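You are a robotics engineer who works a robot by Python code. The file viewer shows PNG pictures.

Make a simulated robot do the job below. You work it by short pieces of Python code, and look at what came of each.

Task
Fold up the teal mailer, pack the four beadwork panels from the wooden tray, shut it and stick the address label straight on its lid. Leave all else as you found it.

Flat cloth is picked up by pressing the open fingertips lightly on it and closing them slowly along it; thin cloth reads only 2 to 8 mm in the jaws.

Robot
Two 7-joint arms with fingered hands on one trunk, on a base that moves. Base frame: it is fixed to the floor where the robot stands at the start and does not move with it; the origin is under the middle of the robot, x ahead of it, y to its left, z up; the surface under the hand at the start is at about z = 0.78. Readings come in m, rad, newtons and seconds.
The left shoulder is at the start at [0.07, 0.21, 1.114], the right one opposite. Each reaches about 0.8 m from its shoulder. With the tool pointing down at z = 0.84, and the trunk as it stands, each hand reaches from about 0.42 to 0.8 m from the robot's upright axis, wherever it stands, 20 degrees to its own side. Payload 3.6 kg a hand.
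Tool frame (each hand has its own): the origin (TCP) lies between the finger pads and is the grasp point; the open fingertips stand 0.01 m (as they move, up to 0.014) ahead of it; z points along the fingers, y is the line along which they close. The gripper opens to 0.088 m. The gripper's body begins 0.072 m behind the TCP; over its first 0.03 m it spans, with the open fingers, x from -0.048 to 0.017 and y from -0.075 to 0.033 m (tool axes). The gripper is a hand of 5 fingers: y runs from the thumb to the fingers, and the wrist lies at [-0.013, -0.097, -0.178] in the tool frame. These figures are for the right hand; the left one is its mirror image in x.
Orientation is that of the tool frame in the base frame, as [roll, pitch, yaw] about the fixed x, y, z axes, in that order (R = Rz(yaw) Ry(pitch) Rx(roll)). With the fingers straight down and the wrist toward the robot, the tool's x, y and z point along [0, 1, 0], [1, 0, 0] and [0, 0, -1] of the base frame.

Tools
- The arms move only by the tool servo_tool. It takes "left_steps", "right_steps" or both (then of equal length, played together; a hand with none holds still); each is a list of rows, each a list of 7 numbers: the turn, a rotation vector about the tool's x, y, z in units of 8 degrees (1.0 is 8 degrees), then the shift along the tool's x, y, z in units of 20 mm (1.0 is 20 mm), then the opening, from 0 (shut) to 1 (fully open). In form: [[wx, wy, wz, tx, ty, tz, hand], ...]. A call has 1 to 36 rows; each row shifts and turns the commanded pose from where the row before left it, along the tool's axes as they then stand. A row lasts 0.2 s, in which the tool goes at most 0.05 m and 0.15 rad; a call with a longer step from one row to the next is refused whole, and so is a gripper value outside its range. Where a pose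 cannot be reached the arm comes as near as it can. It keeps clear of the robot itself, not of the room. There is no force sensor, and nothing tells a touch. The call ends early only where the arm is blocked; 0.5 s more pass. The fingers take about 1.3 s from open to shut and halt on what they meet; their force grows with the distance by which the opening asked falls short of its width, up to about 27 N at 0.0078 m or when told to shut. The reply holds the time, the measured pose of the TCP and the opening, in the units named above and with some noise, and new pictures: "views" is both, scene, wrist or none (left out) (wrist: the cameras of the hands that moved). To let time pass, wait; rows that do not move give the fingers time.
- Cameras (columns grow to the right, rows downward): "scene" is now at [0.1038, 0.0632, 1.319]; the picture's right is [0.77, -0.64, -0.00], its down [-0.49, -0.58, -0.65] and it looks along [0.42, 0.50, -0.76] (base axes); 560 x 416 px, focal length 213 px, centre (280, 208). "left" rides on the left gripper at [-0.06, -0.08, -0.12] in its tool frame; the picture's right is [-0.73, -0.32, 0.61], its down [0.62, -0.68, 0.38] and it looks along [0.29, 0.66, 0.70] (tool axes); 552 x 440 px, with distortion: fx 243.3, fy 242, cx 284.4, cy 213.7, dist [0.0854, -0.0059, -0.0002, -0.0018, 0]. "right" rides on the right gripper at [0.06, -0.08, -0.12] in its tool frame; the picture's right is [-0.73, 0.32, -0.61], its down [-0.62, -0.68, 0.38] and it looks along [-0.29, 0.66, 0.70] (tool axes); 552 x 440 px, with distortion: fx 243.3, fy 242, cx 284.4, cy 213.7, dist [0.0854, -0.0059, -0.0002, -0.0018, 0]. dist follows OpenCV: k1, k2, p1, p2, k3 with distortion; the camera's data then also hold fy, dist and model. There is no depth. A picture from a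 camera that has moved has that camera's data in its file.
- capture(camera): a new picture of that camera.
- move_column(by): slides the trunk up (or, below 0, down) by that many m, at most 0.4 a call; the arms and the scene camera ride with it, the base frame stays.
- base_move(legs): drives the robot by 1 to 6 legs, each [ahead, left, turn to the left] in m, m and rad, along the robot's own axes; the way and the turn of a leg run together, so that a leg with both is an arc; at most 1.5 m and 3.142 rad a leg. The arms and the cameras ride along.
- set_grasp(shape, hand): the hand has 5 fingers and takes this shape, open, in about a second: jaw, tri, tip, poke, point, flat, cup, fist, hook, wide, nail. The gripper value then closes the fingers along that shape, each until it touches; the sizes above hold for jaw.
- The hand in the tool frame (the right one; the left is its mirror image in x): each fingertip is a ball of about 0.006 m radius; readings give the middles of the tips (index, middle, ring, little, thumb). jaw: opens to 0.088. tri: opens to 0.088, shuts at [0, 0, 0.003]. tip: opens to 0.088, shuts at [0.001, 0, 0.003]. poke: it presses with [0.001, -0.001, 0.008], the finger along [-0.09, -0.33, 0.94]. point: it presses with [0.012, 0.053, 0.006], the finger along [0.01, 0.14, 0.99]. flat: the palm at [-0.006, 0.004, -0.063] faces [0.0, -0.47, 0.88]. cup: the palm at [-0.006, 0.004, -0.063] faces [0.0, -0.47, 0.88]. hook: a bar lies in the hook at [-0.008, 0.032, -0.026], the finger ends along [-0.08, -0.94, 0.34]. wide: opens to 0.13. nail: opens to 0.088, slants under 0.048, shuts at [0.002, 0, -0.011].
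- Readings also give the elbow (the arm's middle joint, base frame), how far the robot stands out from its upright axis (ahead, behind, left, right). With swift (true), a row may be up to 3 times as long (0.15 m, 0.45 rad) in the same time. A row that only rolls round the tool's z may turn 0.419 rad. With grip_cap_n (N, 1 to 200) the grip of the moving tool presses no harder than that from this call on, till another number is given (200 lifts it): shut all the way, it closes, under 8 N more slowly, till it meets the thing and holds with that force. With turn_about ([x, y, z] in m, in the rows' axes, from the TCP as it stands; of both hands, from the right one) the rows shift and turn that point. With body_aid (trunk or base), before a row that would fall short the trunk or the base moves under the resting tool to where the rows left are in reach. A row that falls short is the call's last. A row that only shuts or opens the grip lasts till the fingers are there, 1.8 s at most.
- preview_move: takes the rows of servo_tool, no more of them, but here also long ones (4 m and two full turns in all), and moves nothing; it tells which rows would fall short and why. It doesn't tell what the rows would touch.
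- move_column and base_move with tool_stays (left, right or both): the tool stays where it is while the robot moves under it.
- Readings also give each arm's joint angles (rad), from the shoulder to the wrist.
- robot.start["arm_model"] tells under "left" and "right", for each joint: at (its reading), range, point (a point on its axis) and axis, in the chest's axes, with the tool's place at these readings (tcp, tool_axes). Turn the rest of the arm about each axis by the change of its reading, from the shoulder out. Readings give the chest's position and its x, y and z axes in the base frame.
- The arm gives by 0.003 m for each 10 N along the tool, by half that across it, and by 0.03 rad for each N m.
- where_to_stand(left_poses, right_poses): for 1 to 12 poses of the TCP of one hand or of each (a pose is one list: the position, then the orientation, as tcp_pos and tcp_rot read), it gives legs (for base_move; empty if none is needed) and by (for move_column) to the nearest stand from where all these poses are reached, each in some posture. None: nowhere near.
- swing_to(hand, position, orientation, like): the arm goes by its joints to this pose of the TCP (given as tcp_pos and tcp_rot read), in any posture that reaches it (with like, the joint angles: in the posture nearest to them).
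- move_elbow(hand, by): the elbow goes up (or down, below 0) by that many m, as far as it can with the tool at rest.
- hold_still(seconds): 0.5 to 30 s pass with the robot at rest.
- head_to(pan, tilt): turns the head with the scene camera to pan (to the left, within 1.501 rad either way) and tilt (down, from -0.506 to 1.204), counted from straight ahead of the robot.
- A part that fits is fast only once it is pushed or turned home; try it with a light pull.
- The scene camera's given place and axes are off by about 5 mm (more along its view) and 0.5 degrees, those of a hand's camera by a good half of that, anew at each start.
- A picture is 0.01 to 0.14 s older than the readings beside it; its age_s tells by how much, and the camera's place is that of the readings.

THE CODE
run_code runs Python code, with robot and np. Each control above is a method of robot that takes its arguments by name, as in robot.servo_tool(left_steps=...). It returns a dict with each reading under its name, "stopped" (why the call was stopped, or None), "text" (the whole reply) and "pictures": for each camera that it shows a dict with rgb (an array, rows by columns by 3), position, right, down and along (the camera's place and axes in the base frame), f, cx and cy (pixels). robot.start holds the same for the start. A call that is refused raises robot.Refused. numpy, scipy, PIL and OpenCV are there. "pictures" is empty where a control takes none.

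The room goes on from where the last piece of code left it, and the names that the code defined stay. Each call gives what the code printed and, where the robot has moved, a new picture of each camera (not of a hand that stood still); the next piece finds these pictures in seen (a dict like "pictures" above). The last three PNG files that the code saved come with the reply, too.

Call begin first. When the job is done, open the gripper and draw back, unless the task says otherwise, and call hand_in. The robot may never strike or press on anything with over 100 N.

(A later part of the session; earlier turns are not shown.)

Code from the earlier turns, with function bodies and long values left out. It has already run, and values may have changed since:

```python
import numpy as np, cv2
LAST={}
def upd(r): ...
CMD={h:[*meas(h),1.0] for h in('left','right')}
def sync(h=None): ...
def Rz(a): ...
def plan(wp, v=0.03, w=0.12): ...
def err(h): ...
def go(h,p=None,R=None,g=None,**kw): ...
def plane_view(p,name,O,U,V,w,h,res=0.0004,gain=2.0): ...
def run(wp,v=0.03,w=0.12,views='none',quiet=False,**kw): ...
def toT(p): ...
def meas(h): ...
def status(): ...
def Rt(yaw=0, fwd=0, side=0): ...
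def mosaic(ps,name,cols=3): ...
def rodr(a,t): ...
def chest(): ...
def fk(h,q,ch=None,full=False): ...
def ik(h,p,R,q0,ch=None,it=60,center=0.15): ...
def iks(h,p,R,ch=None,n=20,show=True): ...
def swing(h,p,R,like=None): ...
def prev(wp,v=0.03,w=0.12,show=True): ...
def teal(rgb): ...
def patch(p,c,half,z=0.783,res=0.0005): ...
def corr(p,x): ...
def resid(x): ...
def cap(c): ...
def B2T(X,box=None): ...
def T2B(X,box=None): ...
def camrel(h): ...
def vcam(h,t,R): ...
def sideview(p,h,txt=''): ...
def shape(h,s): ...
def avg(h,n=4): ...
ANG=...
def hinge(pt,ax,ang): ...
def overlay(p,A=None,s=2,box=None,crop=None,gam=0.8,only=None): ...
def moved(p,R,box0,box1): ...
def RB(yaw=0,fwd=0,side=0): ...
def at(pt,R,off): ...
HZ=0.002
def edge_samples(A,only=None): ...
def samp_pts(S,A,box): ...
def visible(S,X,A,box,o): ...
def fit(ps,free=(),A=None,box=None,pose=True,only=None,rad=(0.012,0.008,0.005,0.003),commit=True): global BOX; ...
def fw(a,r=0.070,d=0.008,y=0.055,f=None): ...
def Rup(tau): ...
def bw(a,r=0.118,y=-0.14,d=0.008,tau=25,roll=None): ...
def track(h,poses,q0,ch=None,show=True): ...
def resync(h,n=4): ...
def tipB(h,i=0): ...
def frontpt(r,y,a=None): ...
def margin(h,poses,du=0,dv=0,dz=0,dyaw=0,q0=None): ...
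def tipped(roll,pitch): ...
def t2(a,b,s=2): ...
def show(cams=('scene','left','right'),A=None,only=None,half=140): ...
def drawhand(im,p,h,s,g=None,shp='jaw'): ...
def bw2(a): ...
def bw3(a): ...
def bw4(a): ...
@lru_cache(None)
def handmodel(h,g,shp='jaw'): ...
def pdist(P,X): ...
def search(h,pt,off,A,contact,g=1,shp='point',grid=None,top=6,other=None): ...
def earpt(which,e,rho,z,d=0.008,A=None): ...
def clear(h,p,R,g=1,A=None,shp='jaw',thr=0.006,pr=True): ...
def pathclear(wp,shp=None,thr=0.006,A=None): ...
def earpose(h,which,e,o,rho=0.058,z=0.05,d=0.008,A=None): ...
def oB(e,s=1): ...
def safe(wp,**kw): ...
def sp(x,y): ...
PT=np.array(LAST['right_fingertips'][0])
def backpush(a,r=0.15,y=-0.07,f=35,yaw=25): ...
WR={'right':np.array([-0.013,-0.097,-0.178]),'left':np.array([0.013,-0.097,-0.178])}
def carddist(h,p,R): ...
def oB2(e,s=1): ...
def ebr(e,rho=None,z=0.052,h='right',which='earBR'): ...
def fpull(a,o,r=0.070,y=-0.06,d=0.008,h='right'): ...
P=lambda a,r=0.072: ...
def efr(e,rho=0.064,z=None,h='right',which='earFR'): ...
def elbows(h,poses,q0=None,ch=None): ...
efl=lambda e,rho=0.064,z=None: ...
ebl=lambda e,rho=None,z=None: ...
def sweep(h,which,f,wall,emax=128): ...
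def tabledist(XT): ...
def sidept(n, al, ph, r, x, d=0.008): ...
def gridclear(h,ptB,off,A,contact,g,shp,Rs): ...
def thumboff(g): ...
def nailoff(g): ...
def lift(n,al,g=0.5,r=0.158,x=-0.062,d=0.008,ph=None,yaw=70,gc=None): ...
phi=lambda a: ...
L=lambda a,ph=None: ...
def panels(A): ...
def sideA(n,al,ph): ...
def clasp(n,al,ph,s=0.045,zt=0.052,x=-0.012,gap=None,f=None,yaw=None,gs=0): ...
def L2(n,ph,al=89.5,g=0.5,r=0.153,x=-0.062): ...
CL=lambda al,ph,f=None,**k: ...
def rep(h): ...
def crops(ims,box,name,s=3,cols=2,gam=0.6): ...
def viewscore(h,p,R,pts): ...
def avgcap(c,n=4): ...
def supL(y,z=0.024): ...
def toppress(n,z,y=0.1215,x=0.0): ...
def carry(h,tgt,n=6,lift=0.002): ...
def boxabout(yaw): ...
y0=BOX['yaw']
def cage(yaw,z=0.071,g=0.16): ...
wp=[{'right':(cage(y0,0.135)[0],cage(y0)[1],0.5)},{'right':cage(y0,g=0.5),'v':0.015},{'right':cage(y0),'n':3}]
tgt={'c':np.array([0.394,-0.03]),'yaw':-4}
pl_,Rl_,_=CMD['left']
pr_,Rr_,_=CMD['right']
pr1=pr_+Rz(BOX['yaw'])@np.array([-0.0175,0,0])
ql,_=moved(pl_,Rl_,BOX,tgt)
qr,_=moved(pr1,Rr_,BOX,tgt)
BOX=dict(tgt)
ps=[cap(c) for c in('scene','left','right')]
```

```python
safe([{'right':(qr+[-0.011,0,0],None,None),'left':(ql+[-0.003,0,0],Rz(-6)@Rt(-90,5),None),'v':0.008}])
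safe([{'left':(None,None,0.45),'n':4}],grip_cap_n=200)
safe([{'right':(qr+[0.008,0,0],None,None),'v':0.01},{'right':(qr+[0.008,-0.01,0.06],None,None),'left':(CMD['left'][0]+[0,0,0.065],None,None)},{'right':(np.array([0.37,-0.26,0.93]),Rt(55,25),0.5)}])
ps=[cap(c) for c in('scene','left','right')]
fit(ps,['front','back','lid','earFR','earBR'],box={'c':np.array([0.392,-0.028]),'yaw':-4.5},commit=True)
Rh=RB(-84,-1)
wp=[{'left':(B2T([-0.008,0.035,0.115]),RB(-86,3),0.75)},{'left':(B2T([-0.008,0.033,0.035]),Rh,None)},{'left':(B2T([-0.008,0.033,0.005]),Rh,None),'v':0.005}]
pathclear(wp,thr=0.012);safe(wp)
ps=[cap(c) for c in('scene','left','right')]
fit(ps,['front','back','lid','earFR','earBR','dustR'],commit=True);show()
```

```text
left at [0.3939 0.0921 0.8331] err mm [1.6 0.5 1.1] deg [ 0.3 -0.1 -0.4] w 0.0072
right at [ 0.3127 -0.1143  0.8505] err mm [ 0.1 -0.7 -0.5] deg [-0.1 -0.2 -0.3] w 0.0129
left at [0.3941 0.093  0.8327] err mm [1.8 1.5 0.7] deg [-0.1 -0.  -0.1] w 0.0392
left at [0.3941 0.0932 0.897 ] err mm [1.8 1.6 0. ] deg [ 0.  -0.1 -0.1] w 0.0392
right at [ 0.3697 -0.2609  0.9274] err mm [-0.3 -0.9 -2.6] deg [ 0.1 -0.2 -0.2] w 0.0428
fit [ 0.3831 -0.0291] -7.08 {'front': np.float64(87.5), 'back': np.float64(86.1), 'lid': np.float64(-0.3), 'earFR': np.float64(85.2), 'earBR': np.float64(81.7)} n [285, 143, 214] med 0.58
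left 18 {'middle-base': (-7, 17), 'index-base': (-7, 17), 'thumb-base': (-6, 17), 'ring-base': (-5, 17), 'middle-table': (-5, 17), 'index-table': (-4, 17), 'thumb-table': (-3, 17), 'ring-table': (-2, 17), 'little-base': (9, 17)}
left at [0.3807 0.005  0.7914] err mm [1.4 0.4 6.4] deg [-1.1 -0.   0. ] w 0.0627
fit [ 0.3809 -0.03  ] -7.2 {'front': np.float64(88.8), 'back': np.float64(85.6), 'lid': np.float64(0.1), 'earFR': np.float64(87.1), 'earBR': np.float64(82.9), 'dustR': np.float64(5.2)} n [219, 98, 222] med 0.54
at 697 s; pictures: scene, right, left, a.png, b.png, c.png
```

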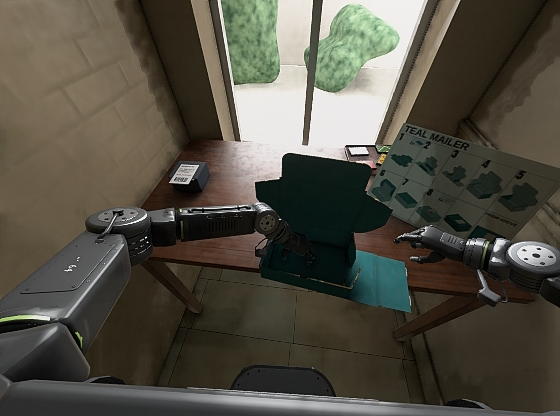

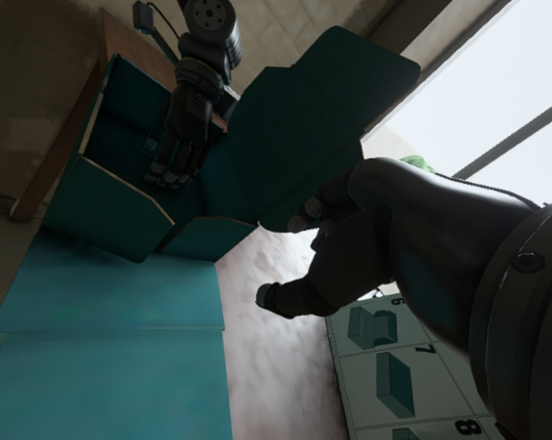

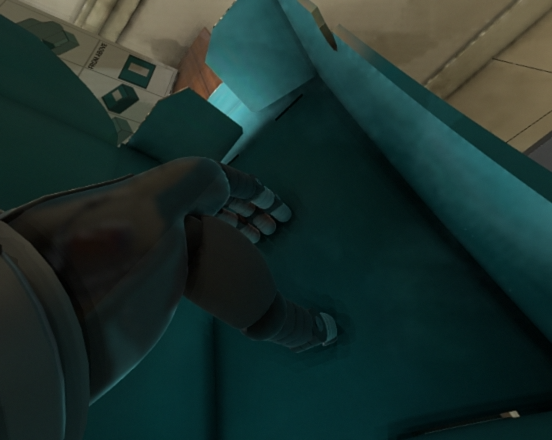

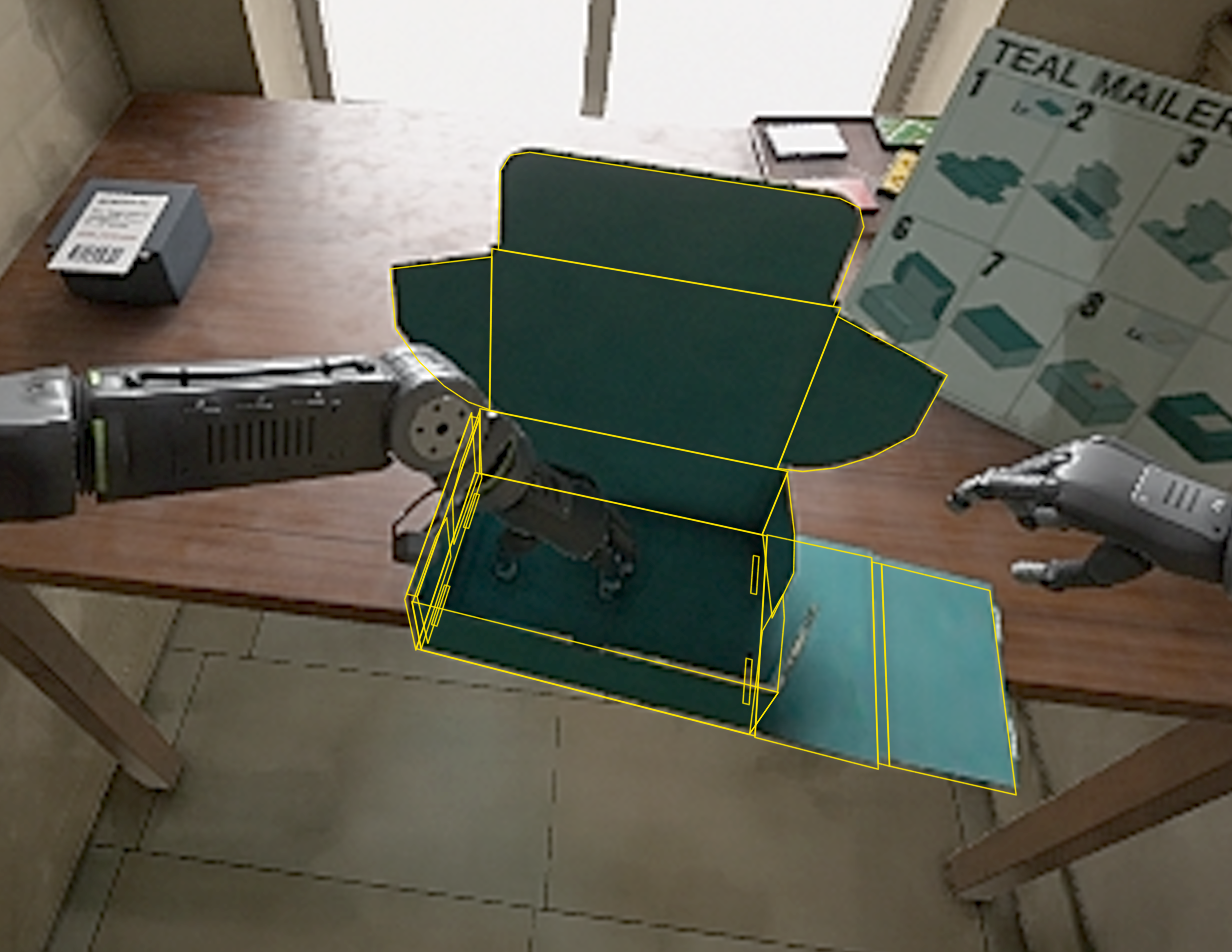

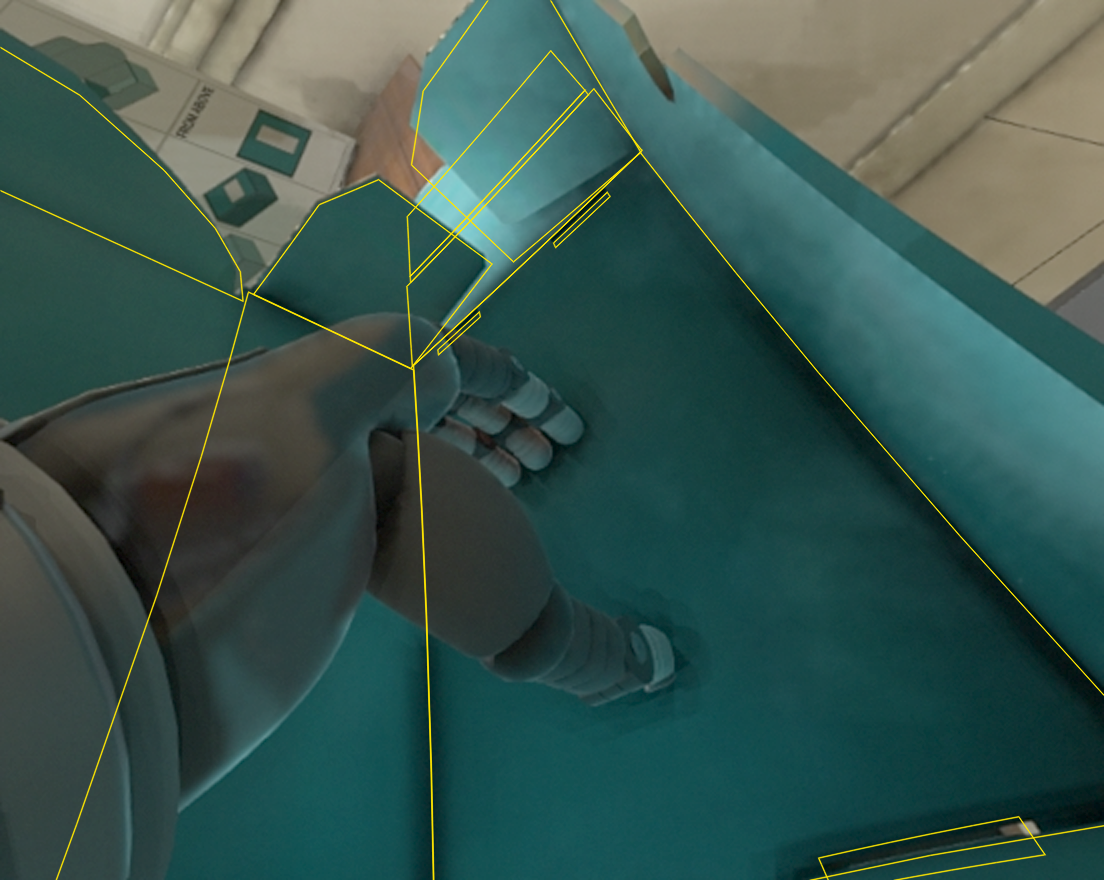

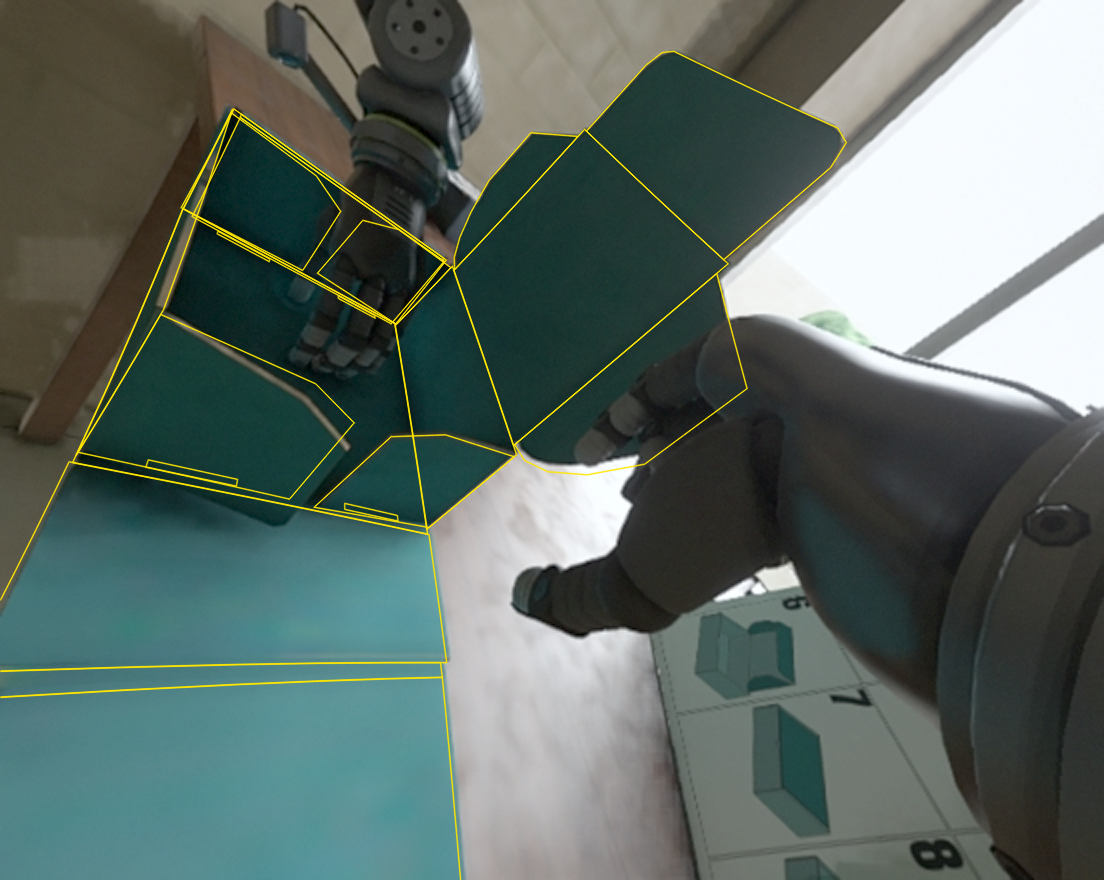

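```python
ANG.update(earFR=72,dustR=14)
fit(ps,['earFR','dustR','lid','back'],commit=True)
shape('right','point')
def panelpt(n,uv,A=None,d=0.0):
    # point given in flat-blank coordinates on panel n; d: offset to the inside face
    P0=panels({k:0 for k in ANG})[n];P1=panels({**ANG,**(A or {})})[n]
    def fr(P):
        e1=P[1]-P[0];e1/=np.linalg.norm(e1);nn=np.cross(e1,P[-1]-P[0]);nn/=np.linalg.norm(nn);return np.array([e1,np.cross(nn,e1),nn]).T
    return P1[0]+fr(P1)@fr(P0).T@(np.array([uv[0],uv[1],HZ+d])-P0[0])
def dpush(du,li,d=0.0075,o=(38,50,0)):
    R=RB(*o);return at(B2T(panelpt('dustR',(0.213,-0.161),dict(dustR=du,lid=li,back=84),d)),R,PT),R,None
wp=[{'right':dpush(14,0,0.04)},{'right':dpush(14,0,0.012)}]+[{'right':dpush(du,li),'v':0.015} for du,li in((14,0),(0,-6),(-12,-11),(-24,-14))]
for du,li in((14,0),(-24,-14)): clear('right',*dpush(du,li)[:2],1,dict(dustR=du,lid=li,back=84),'point',0.012)
pathclear(wp[:2],thr=0.015);print(prev(wp))
wpe=[{'right':efr(e,z=0.04)} for e in(58,70,85,100,112,126)];print(margin('right',[w['right'] for w in wpe])[0])
```

```text
fit [ 0.3809 -0.03  ] -7.13 {'earFR': np.float64(69.5), 'dustR': np.float64(5.8), 'lid': np.float64(0.2), 'back': np.float64(85.5)} n [231, 100, 235] med 0.53
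    {'index-dustR': 0}
    {'index-dustR': 0}
right 8 {'index-dustR': (8, 7)}
right hand would fall short: row 2, 3, 4, 5, 6, 7, 9, 10, 11, 12 (row 2: joint 3, 5 at its end (1 is at the shoulder); short by 0.012 m and 0.087 rad; another posture of the arm reaches the last pose; with body_aid the robot looks for a place from which the rows are in reach)
False
[0.06, 0.42, 0.54, 0.53, 0.51, 0.48]
at 699 s; pictures: scene, right
```

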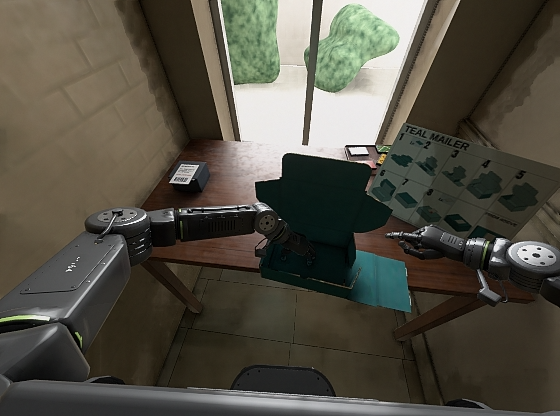

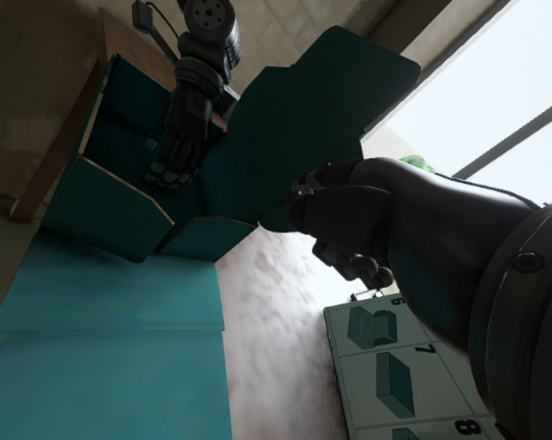

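```python
status()
r=upd(robot.move_elbow(hand='right',by=-0.12));print(r['stopped']);sync('right');status();print(prev(wp))
```

```text
left [0.3808 0.0051 0.7919] z [ 0.01 -0.01 -1.  ] y [-0.02 -1.    0.01] w 0.0627 jaw q [1.14, 0.415, -1.686, 1.501, 1.634, -0.728, -0.766] elbow [0.241 0.331 1.067]
right [ 0.3698 -0.2599  0.9301] z [ 0.25  0.34 -0.9 ] y [0.52 0.74 0.43] w 0.0 point q [1.981, 1.696, -2.436, 2.068, 2.496, -0.4, -1.388] elbow [ 0.036 -0.51   1.167]
base [-0.065 -0.005  0.   ] 4.7 chest z 1.1919 out [0.521, 0.267, 0.374, 0.583]
None
left [0.3801 0.0054 0.7922] z [ 0.01 -0.01 -1.  ] y [-0.02 -1.    0.01] w 0.0627 jaw q [1.141, 0.415, -1.686, 1.501, 1.634, -0.728, -0.764] elbow [0.241 0.331 1.067]
right [ 0.3698 -0.2596  0.9301] z [ 0.25  0.35 -0.9 ] y [0.52 0.74 0.43] w 0.0 point q [2.066, 1.71, -2.51, 2.068, 2.449, -0.412, -1.346] elbow [ 0.036 -0.51   1.158]
base [-0.065 -0.005  0.   ] 4.7 chest z 1.1917 out [0.521, 0.267, 0.374, 0.583]
right hand would fall short: row 2, 3, 4, 5, 6, 8, 9, 10, 11 (row 2: joint 3, 5 at its end (1 is at the shoulder); short by 0.017 m and 0.122 rad; another posture of the arm reaches the last pose; with body_aid the robot looks for a place from which the rows are in reach)
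False
at 700 s; pictures: scene
```

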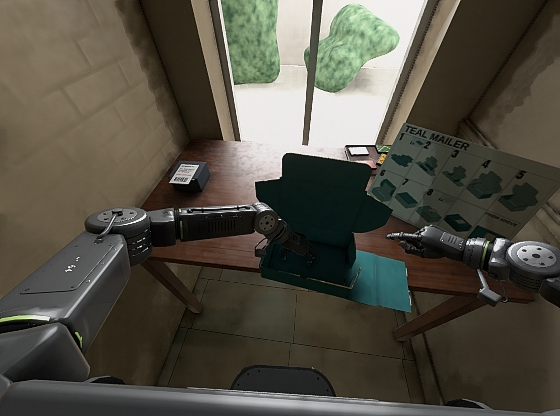

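```python
pf,Rf=np.array([0.36,-0.36,1.0]),Rt(55,25)
print(prev([{'right':(pf,Rf,None)}]))
safe([{'right':(pf,Rf,None)}])
def swingcheck(h,p,R,like):
    q1,e,mg,el=ik(h,p,R,np.array(like,float),it=80);q0=np.array(LAST[h+'_joint angles']);print('q1',np.round(q1,2),round(e,4),round(mg,2))
    for t in np.linspace(0,1,7):
        pp,RR,pts,_=fk(h,q0+(q1-q0)*t,None,True);print(np.round(pp,3),'wrist',np.round(pp+RR@WR[h],2),'elbow',np.round(pts[3],2),'card %.3f'%carddist(h,pp,RR),end='');clear(h,pp,RR,1,None,'jaw',0.04)
    return q1
q1=swingcheck('right',pf,Rf,[0.5,1.3,-1.1,2.0,-0.85,0.3,1.7])
```

```text
True
right at [ 0.3608 -0.361   1.0005] err mm [ 0.8 -1.   0.5] deg [-0.1  0.1 -0.3] w 0.0
q1 [ 0.41  1.92 -0.95  1.9   0.07  0.72  1.24] 0.0 0.62
[ 0.36  -0.362  1.001] wrist [ 0.28 -0.5   1.12] elbow [-0.02 -0.51  1.15] card 0.273    {}
[ 0.381 -0.438  0.973] wrist [ 0.26 -0.51  1.12] elbow [-0.02 -0.51  1.17] card 0.250    {}
[ 0.404 -0.497  0.985] wrist [ 0.26 -0.52  1.12] elbow [-0.03 -0.51  1.2 ] card 0.237    {}
[ 0.427 -0.512  1.018] wrist [ 0.26 -0.52  1.13] elbow [-0.02 -0.51  1.22] card 0.234    {}
[ 0.438 -0.477  1.043] wrist [ 0.26 -0.52  1.13] elbow [-0.01 -0.51  1.24] card 0.241    {}
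[ 0.419 -0.413  1.036] wrist [ 0.27 -0.51  1.13] elbow [ 0.01 -0.51  1.26] card 0.255    {}
[ 0.36 -0.36  1.  ] wrist [ 0.28 -0.5   1.12] elbow [ 0.03 -0.5   1.27] card 0.273    {}
at 702 s; pictures: scene, right
```

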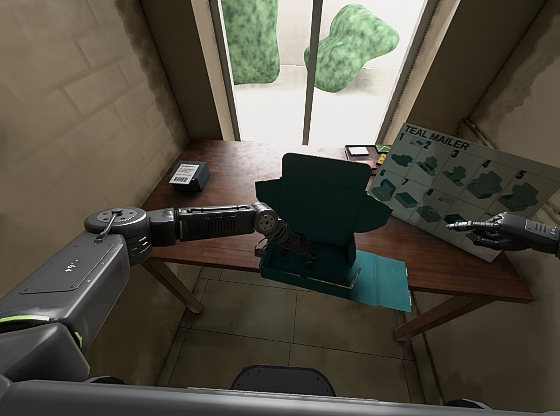

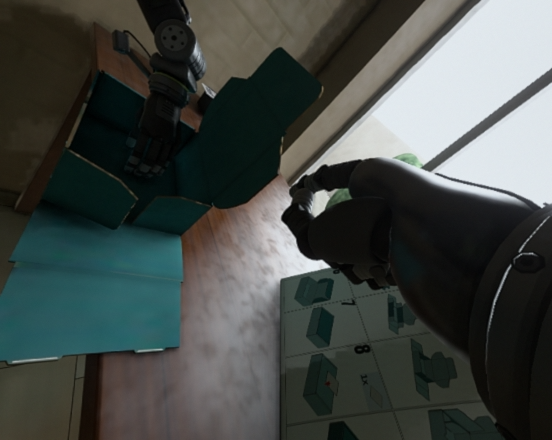

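```python
swing('right',pf,Rf,like=list(map(float,q1)));status()
ps=[cap(c) for c in('scene','left','right')]
fit(ps,['earFR','dustR','lid','back'],commit=True)
wp=[{'right':dpush(14,0,0.04)},{'right':dpush(14,0,0.012)}]+[{'right':dpush(du,li),'v':0.015} for du,li in((14,0),(0,-6),(-12,-11),(-22,-14))]
if prev(wp):
    safe(wp);ps=[cap(c) for c in('scene','left','right')]
    fit(ps,['dustR','lid','back'],A={**ANG,'dustR':-20,'lid':-12,'back':83},commit=False)
    safe([{'right':dpush(-8,-8)},{'right':dpush(14,0,0.03)}])
    ps=[cap(c) for c in('scene','left','right')]
    fit(ps,['dustR','lid','back'],A={**ANG,'dustR':0,'lid':-2},commit=True);show()
```

```text
swing None [-0.0003  0.0003  0.0001] [0.408, 1.923, -0.953, 1.892, 0.077, 0.726, 1.23]
left [0.3801 0.0059 0.7925] z [ 0.01 -0.01 -1.  ] y [-0.02 -1.    0.01] w 0.0635 jaw q [1.15, 0.415, -1.698, 1.501, 1.646, -0.719, -0.768] elbow [0.242 0.334 1.07 ]
right [ 0.3597 -0.3597  1.0001] z [ 0.24  0.35 -0.91] y [0.52 0.74 0.42] w 0.0 point q [0.408, 1.923, -0.953, 1.892, 0.077, 0.726, 1.23] elbow [ 0.031 -0.501  1.276]
base [-0.065 -0.005  0.   ] 4.7 chest z 1.1918 out [0.521, 0.267, 0.375, 0.587]
fit [ 0.3817 -0.0286] -7.04 {'earFR': np.float64(68.5), 'dustR': np.float64(10.0), 'lid': np.float64(-0.3), 'back': np.float64(86.0)} n [226, 104, 257] med 0.57
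right at [ 0.4548 -0.2304  0.8638] err mm [-0.2 -0.9  1. ] deg [-0.2 -0.3  0.3] w 0.0
fit [ 0.3831 -0.0322] -6.12 {'dustR': np.float64(-24.1), 'lid': np.float64(-8.7), 'back': np.float64(83.9)} n [242, 119, 52] med 0.56
right at [ 0.3948 -0.215   0.8742] err mm [ 0.9 -1.1  0.6] deg [-0.2 -0.  -0.2] w 0.0
fit [ 0.3833 -0.0319] -6.35 {'dustR': np.float64(-5.3), 'lid': np.float64(0.2), 'back': np.float64(83.7)} n [232, 126, 71] med 0.58
at 709 s; pictures: scene, right, a.png, b.png, c.png
```

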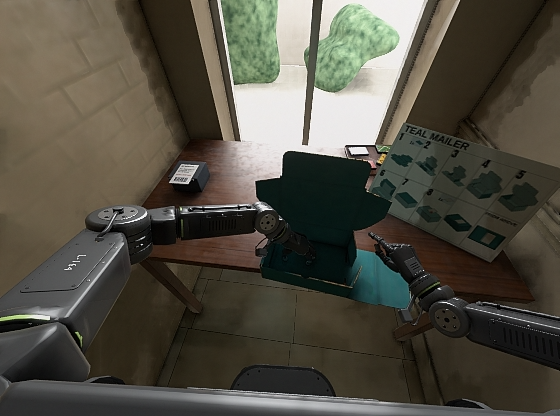

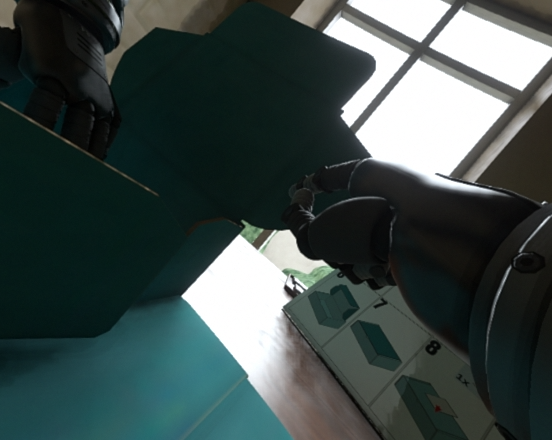

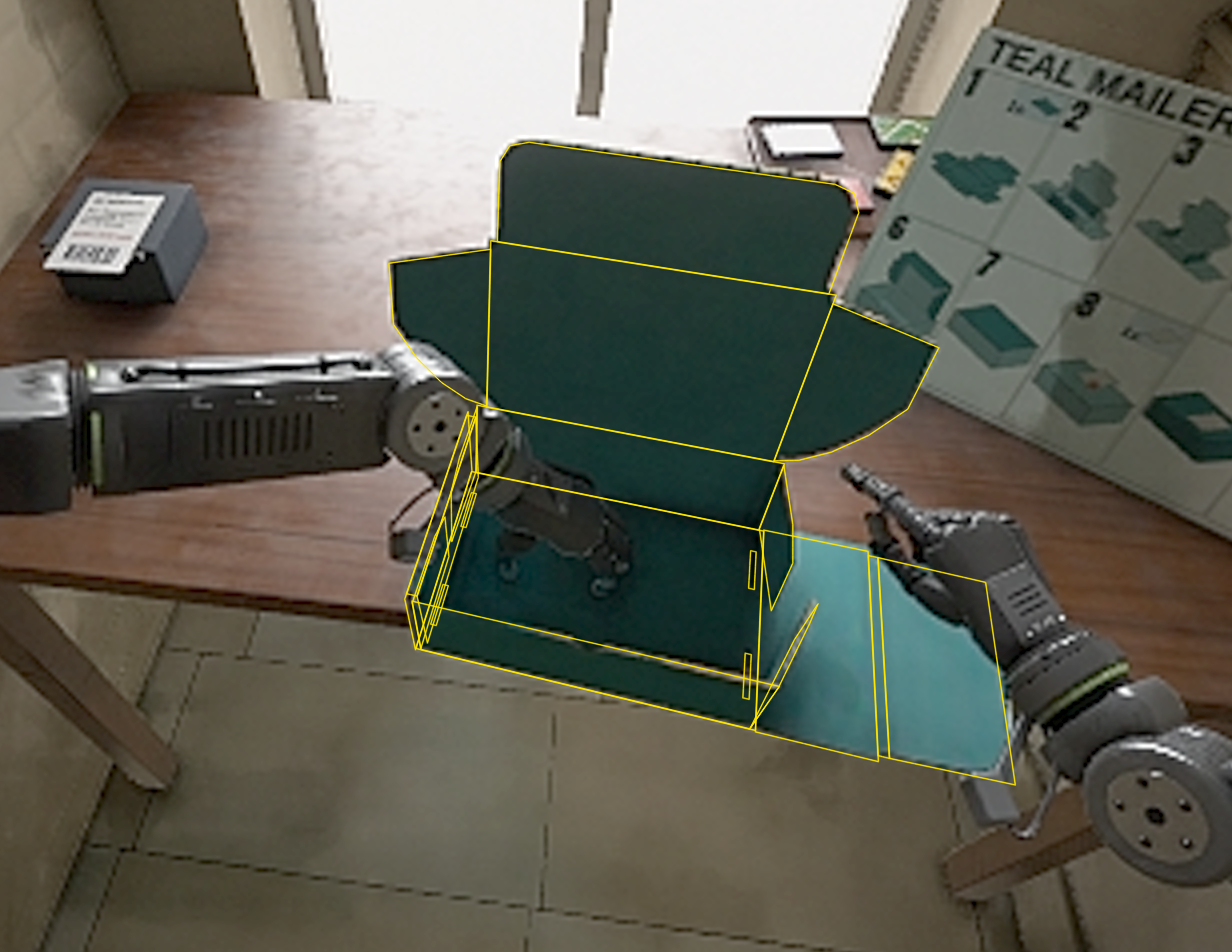

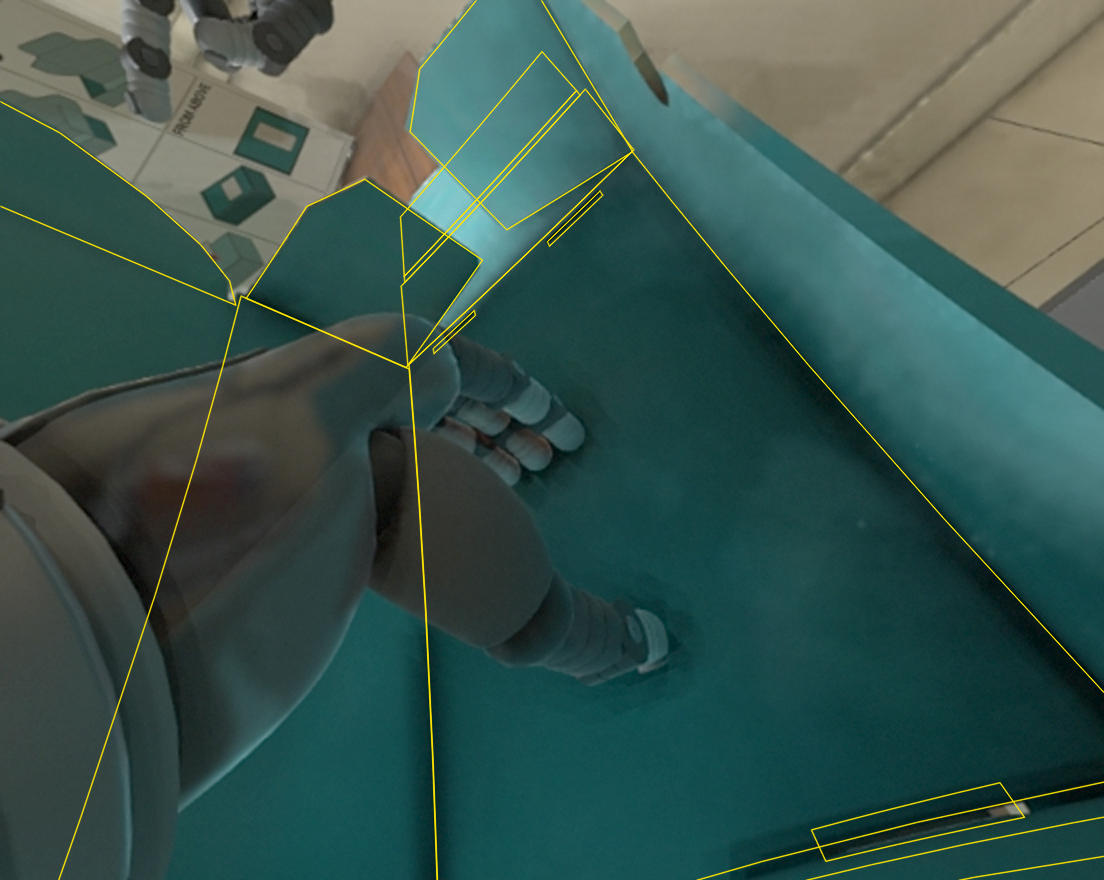

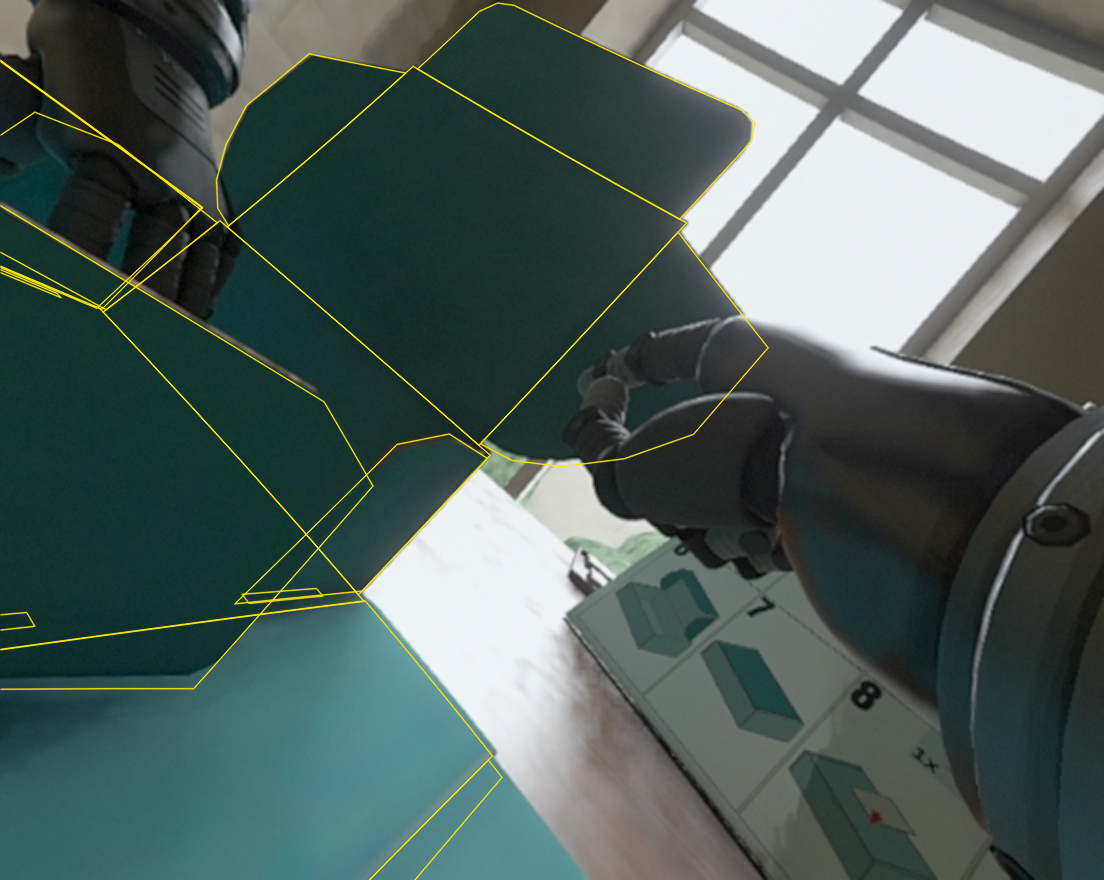

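```python
ANG.update(front=89,earFR=69)
p0=efr(52,z=0.04)
wp=[{'right':(p0[0]+Rz(BOX['yaw'])@np.array([0,-0.02,0.05]),p0[1],None)},{'right':p0}]
pathclear(wp,thr=0.012);safe(wp,w=0.14)
safe([{'right':efr(e,z=0.04)} for e in(62,72,85,100,112,122,127)],v=0.02)
safe([{'right':efr(e,z=0.04)} for e in(115,100,85,72,62)],v=0.03)
safe([{'right':(B2T([-0.04,-0.27,0.07]),RB(68,35),0.5)}]);shape('right','nail');go('right',g=0.5,n=3)
ps=[cap(c) for c in('scene','left','right')]
fit(ps,['earFR','earBR','front','back','lid'],A={**ANG,'earFR':82},commit=True);status();show()
```

```text
right 11 {}
right at [ 0.3143 -0.242   0.8023] err mm [1.3 0.5 0.1] deg [-0.1 -0.1 -0.4] w 0.0
right at [ 0.332  -0.1665  0.8013] err mm [ 1.2 -0.6 -0.9] deg [ 0.  -0.1  0.1] w 0.0805
right at [ 0.3214 -0.2349  0.8026] err mm [ 1.4 -0.5  0.4] deg [ 0.  -0.1  0.1] w 0.0003
right at [ 0.3149 -0.2964  0.8494] err mm [ 1.3 -0.6 -0.6] deg [0.1 0.  0.1] w 0.0003
right at [ 0.3149 -0.2963  0.8491] err mm [ 1.3 -0.5 -0.9] deg [ 0.1 -0.1 -0.2] w 0.0434
fit [ 0.3833 -0.0307] -6.15 {'earFR': np.float64(84.8), 'earBR': np.float64(81.3), 'front': np.float64(87.0), 'back': np.float64(84.4), 'lid': np.float64(-0.6)} n [261, 127, 227] med 0.57
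left [0.3801 0.0033 0.7921] z [ 0.  0. -1.] y [-0.02 -1.   -0.  ] w 0.0646 jaw q [1.161, 0.41, -1.703, 1.503, 1.639, -0.728, -0.749] elbow [0.244 0.332 1.071]
right [ 0.3149 -0.2963  0.8491] z [ 0.28  0.5  -0.82] y [0.39 0.72 0.57] w 0.0434 nail q [0.789, 1.583, -1.696, 1.799, 0.321, 0.764, 0.592] elbow [ 0.062 -0.511  1.172]
base [-0.065 -0.005  0.   ] 4.7 chest z 1.1887 out [0.522, 0.267, 0.372, 0.578]
at 720 s; pictures: scene, right, a.png, b.png, c.png
```

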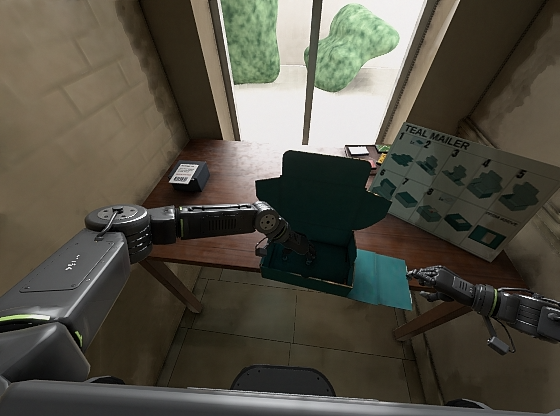

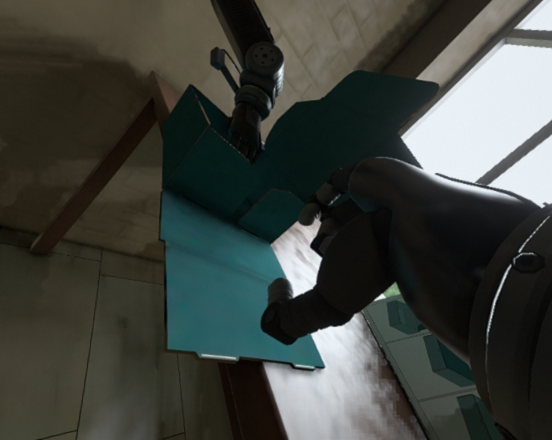

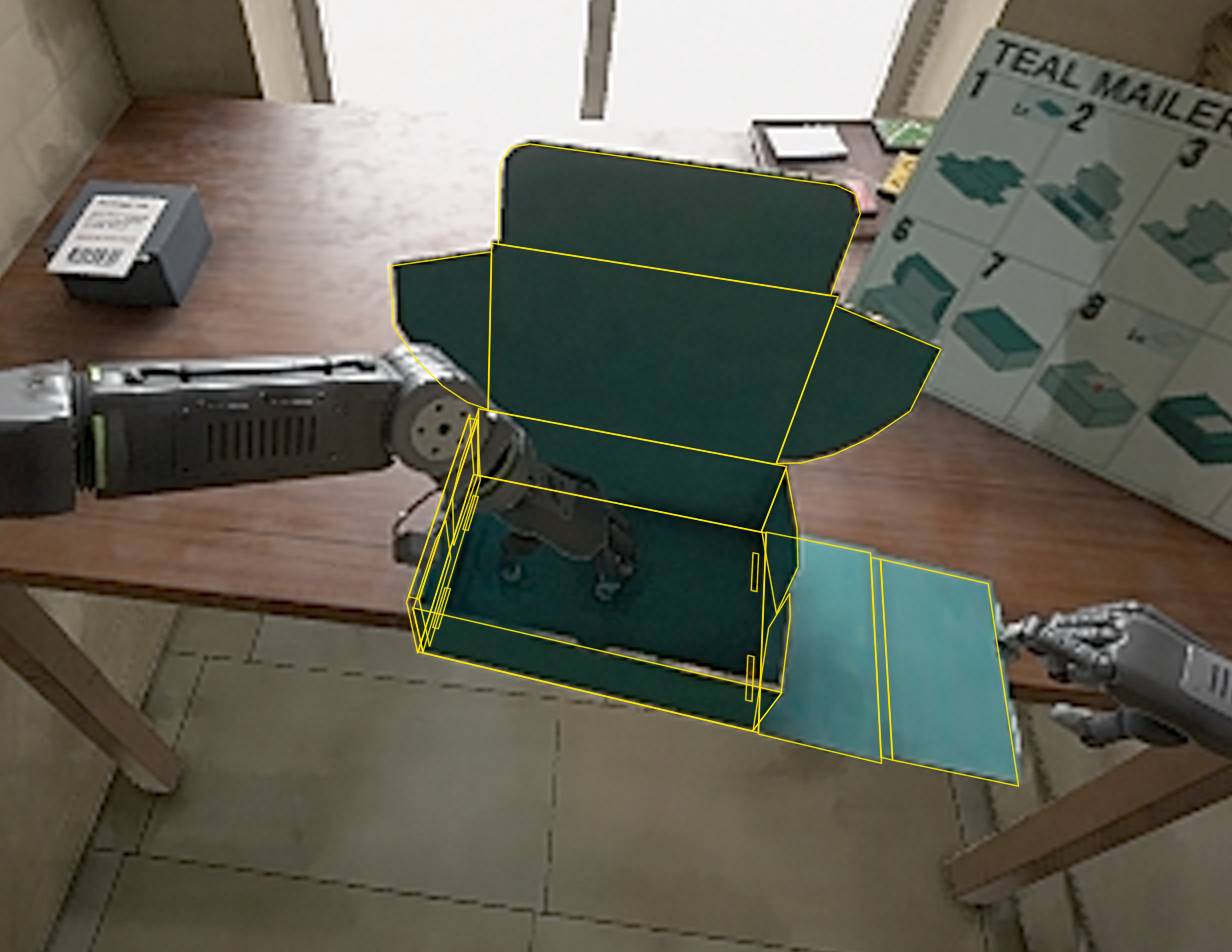

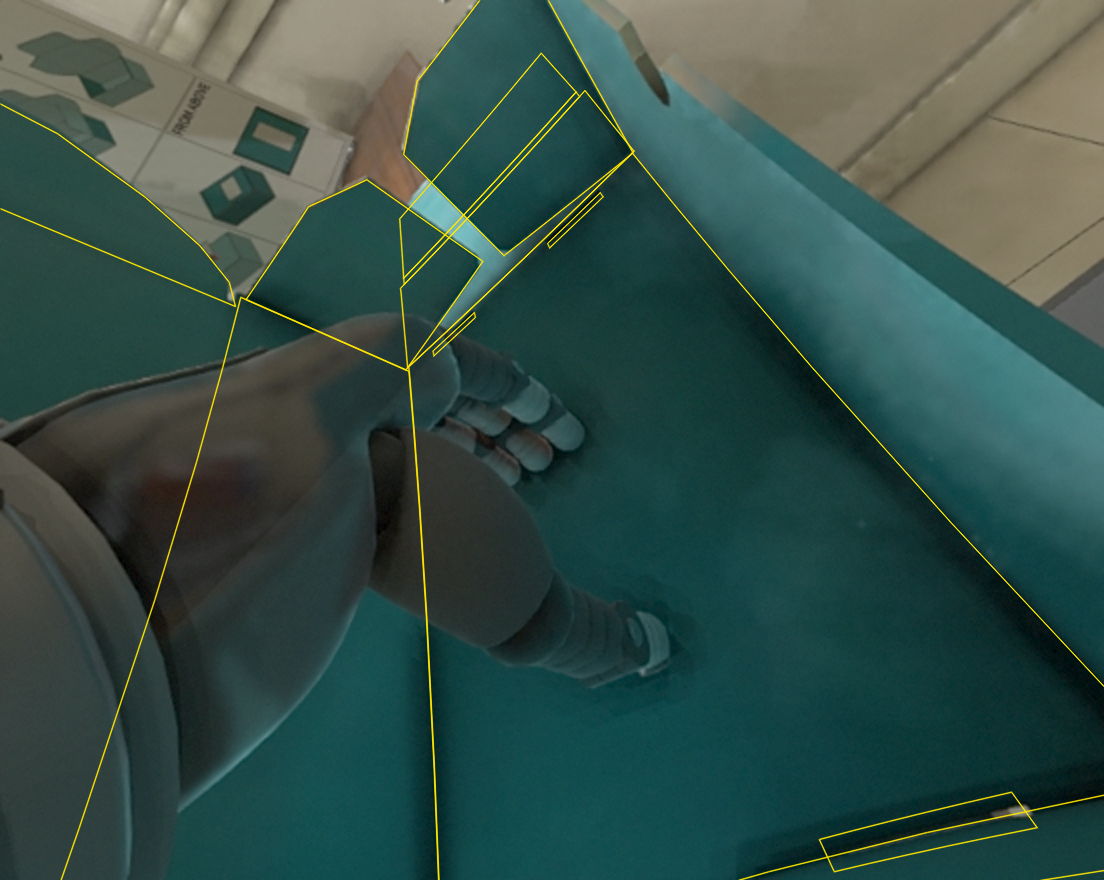

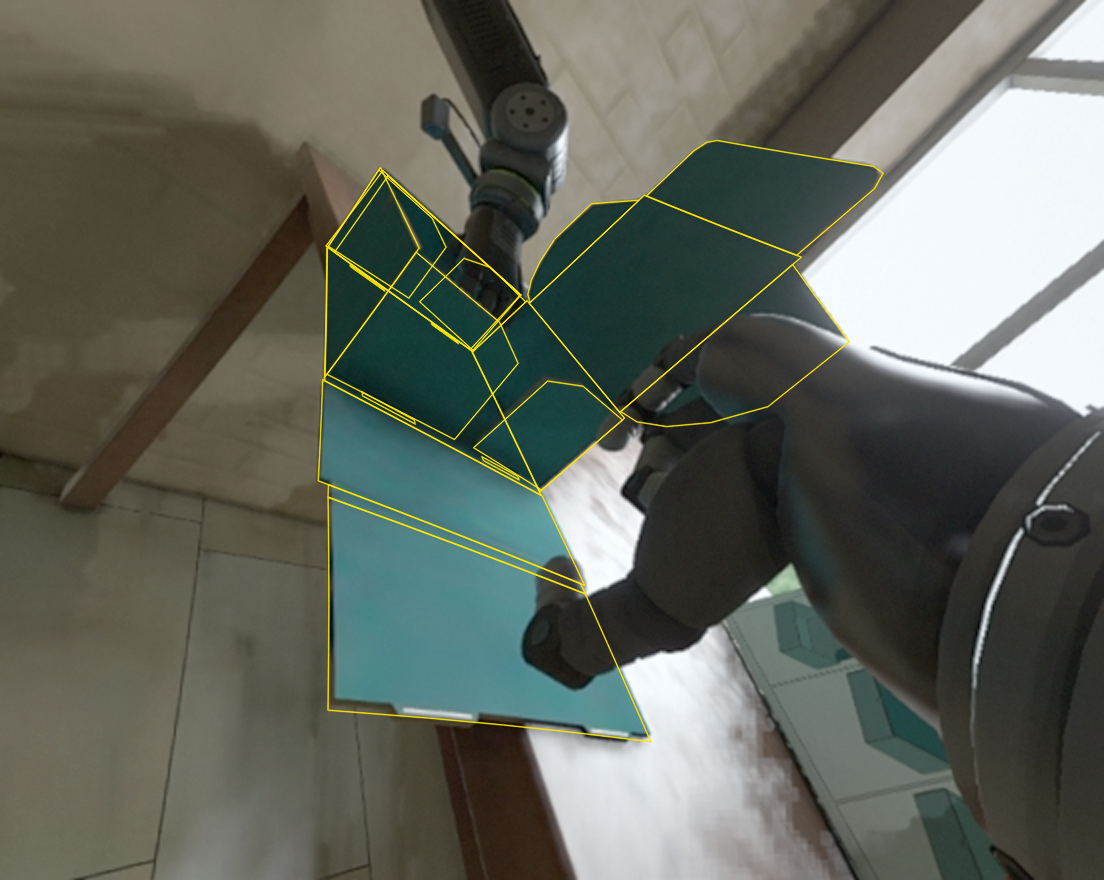

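```python
def liftR(al,ph=None,r=0.153,d=0.008,x=-0.04,g=0.5):
    ph=phi(al) if ph is None else ph
    f=np.interp(al+ph,[0,40,80,125,185],[38,35,18,0,2]);R=RB(np.interp(al+ph,[0,40,120],[78,85,92]),f)
    return at(B2T(sidept('R',al,ph,r,x,d)),R,nailoff(g)),R,g
pre=liftR(0,r=0.195,d=0.013)
wp1=[{'right':(pre[0]+[0,0,0.06],pre[1],0.5)},{'right':pre},{'right':liftR(0,d=0.013),'v':0.01}]
wp2=[{'right':liftR(a),'v':0.02} for a in(0,6,12,20,28,36,44,52,60)]
wp3=[{'right':liftR(a)} for a in(68,76,82,87)]+[{'right':liftR(89.5,ph)} for ph in(38,48,58,68,78,88,95)]
print(prev(wp1+wp2+wp3));elbows('right',[w['right'] for w in wp1+wp2[::4]+wp3[::3]]);print(T2B([0.347,-0.32,0.78]))
safe(wp1);rep('right');show(('right',))
```

```text
True
  mg 0.38 e 0.000 elbow [ 0.09 -0.51  1.14] wrist [ 0.27 -0.5   0.92] q [ 0.7  1.5 -1.6  1.5  0.1  1.   0.7]
  mg 0.31 e 0.000 elbow [ 0.11 -0.49  1.1 ] wrist [ 0.27 -0.5   0.86] q [ 0.6  1.3 -1.6  1.3  0.2  1.1  0.6]
  mg 0.45 e 0.000 elbow [ 0.11 -0.49  1.09] wrist [ 0.28 -0.46  0.86] q [ 0.5  1.3 -1.5  1.5  0.2  1.   0.6]
  mg 0.46 e 0.000 elbow [ 0.1  -0.49  1.1 ] wrist [ 0.28 -0.46  0.86] q [ 0.5  1.3 -1.4  1.5  0.1  1.   0.6]
  mg 0.55 e 0.000 elbow [ 0.09 -0.51  1.15] wrist [ 0.3  -0.43  0.96] q [ 0.7  1.5 -1.4  1.8 -0.1  0.9  1. ]
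  mg 0.39 e 0.000 elbow [ 0.11 -0.5   1.15] wrist [ 0.32 -0.31  1.07] q [ 1.   1.4 -1.3  2.1 -1.1  0.7  2.1]
  mg 0.36 e 0.000 elbow [ 0.14 -0.49  1.14] wrist [ 0.33 -0.28  1.08] q [ 1.   1.3 -1.4  2.2 -1.2  0.7  2.3]
  mg 0.33 e 0.000 elbow [ 0.2  -0.45  1.13] wrist [ 0.34 -0.2   1.09] q [ 1.2  1.1 -1.4  2.2 -1.6  0.9  2.7]
  mg 0.23 e 0.000 elbow [ 0.22 -0.43  1.11] wrist [ 0.34 -0.17  1.08] q [ 1.1  1.  -1.5  2.1 -1.7  0.9  2.8]
  mg 0.24 e 0.000 elbow [ 0.22 -0.42  1.09] wrist [ 0.34 -0.16  1.05] q [ 1.1  0.9 -1.4  2.1 -1.7  0.8  2.8]
[-0.00509324 -0.29151123  0.        ]
right at [ 0.3238 -0.2758  0.7783] err mm [ 0.9 -1.2  0.8] deg [-0.2 -0.1 -0.4] w 0.0436
w 0.0436 [-0.0394 -0.2791 -0.0104] [-0.0311 -0.2347  0.0236] [-0.032  -0.2766  0.0268] [-0.0193 -0.2872  0.0311]
at 723 s; pictures: scene, right, a.png
```

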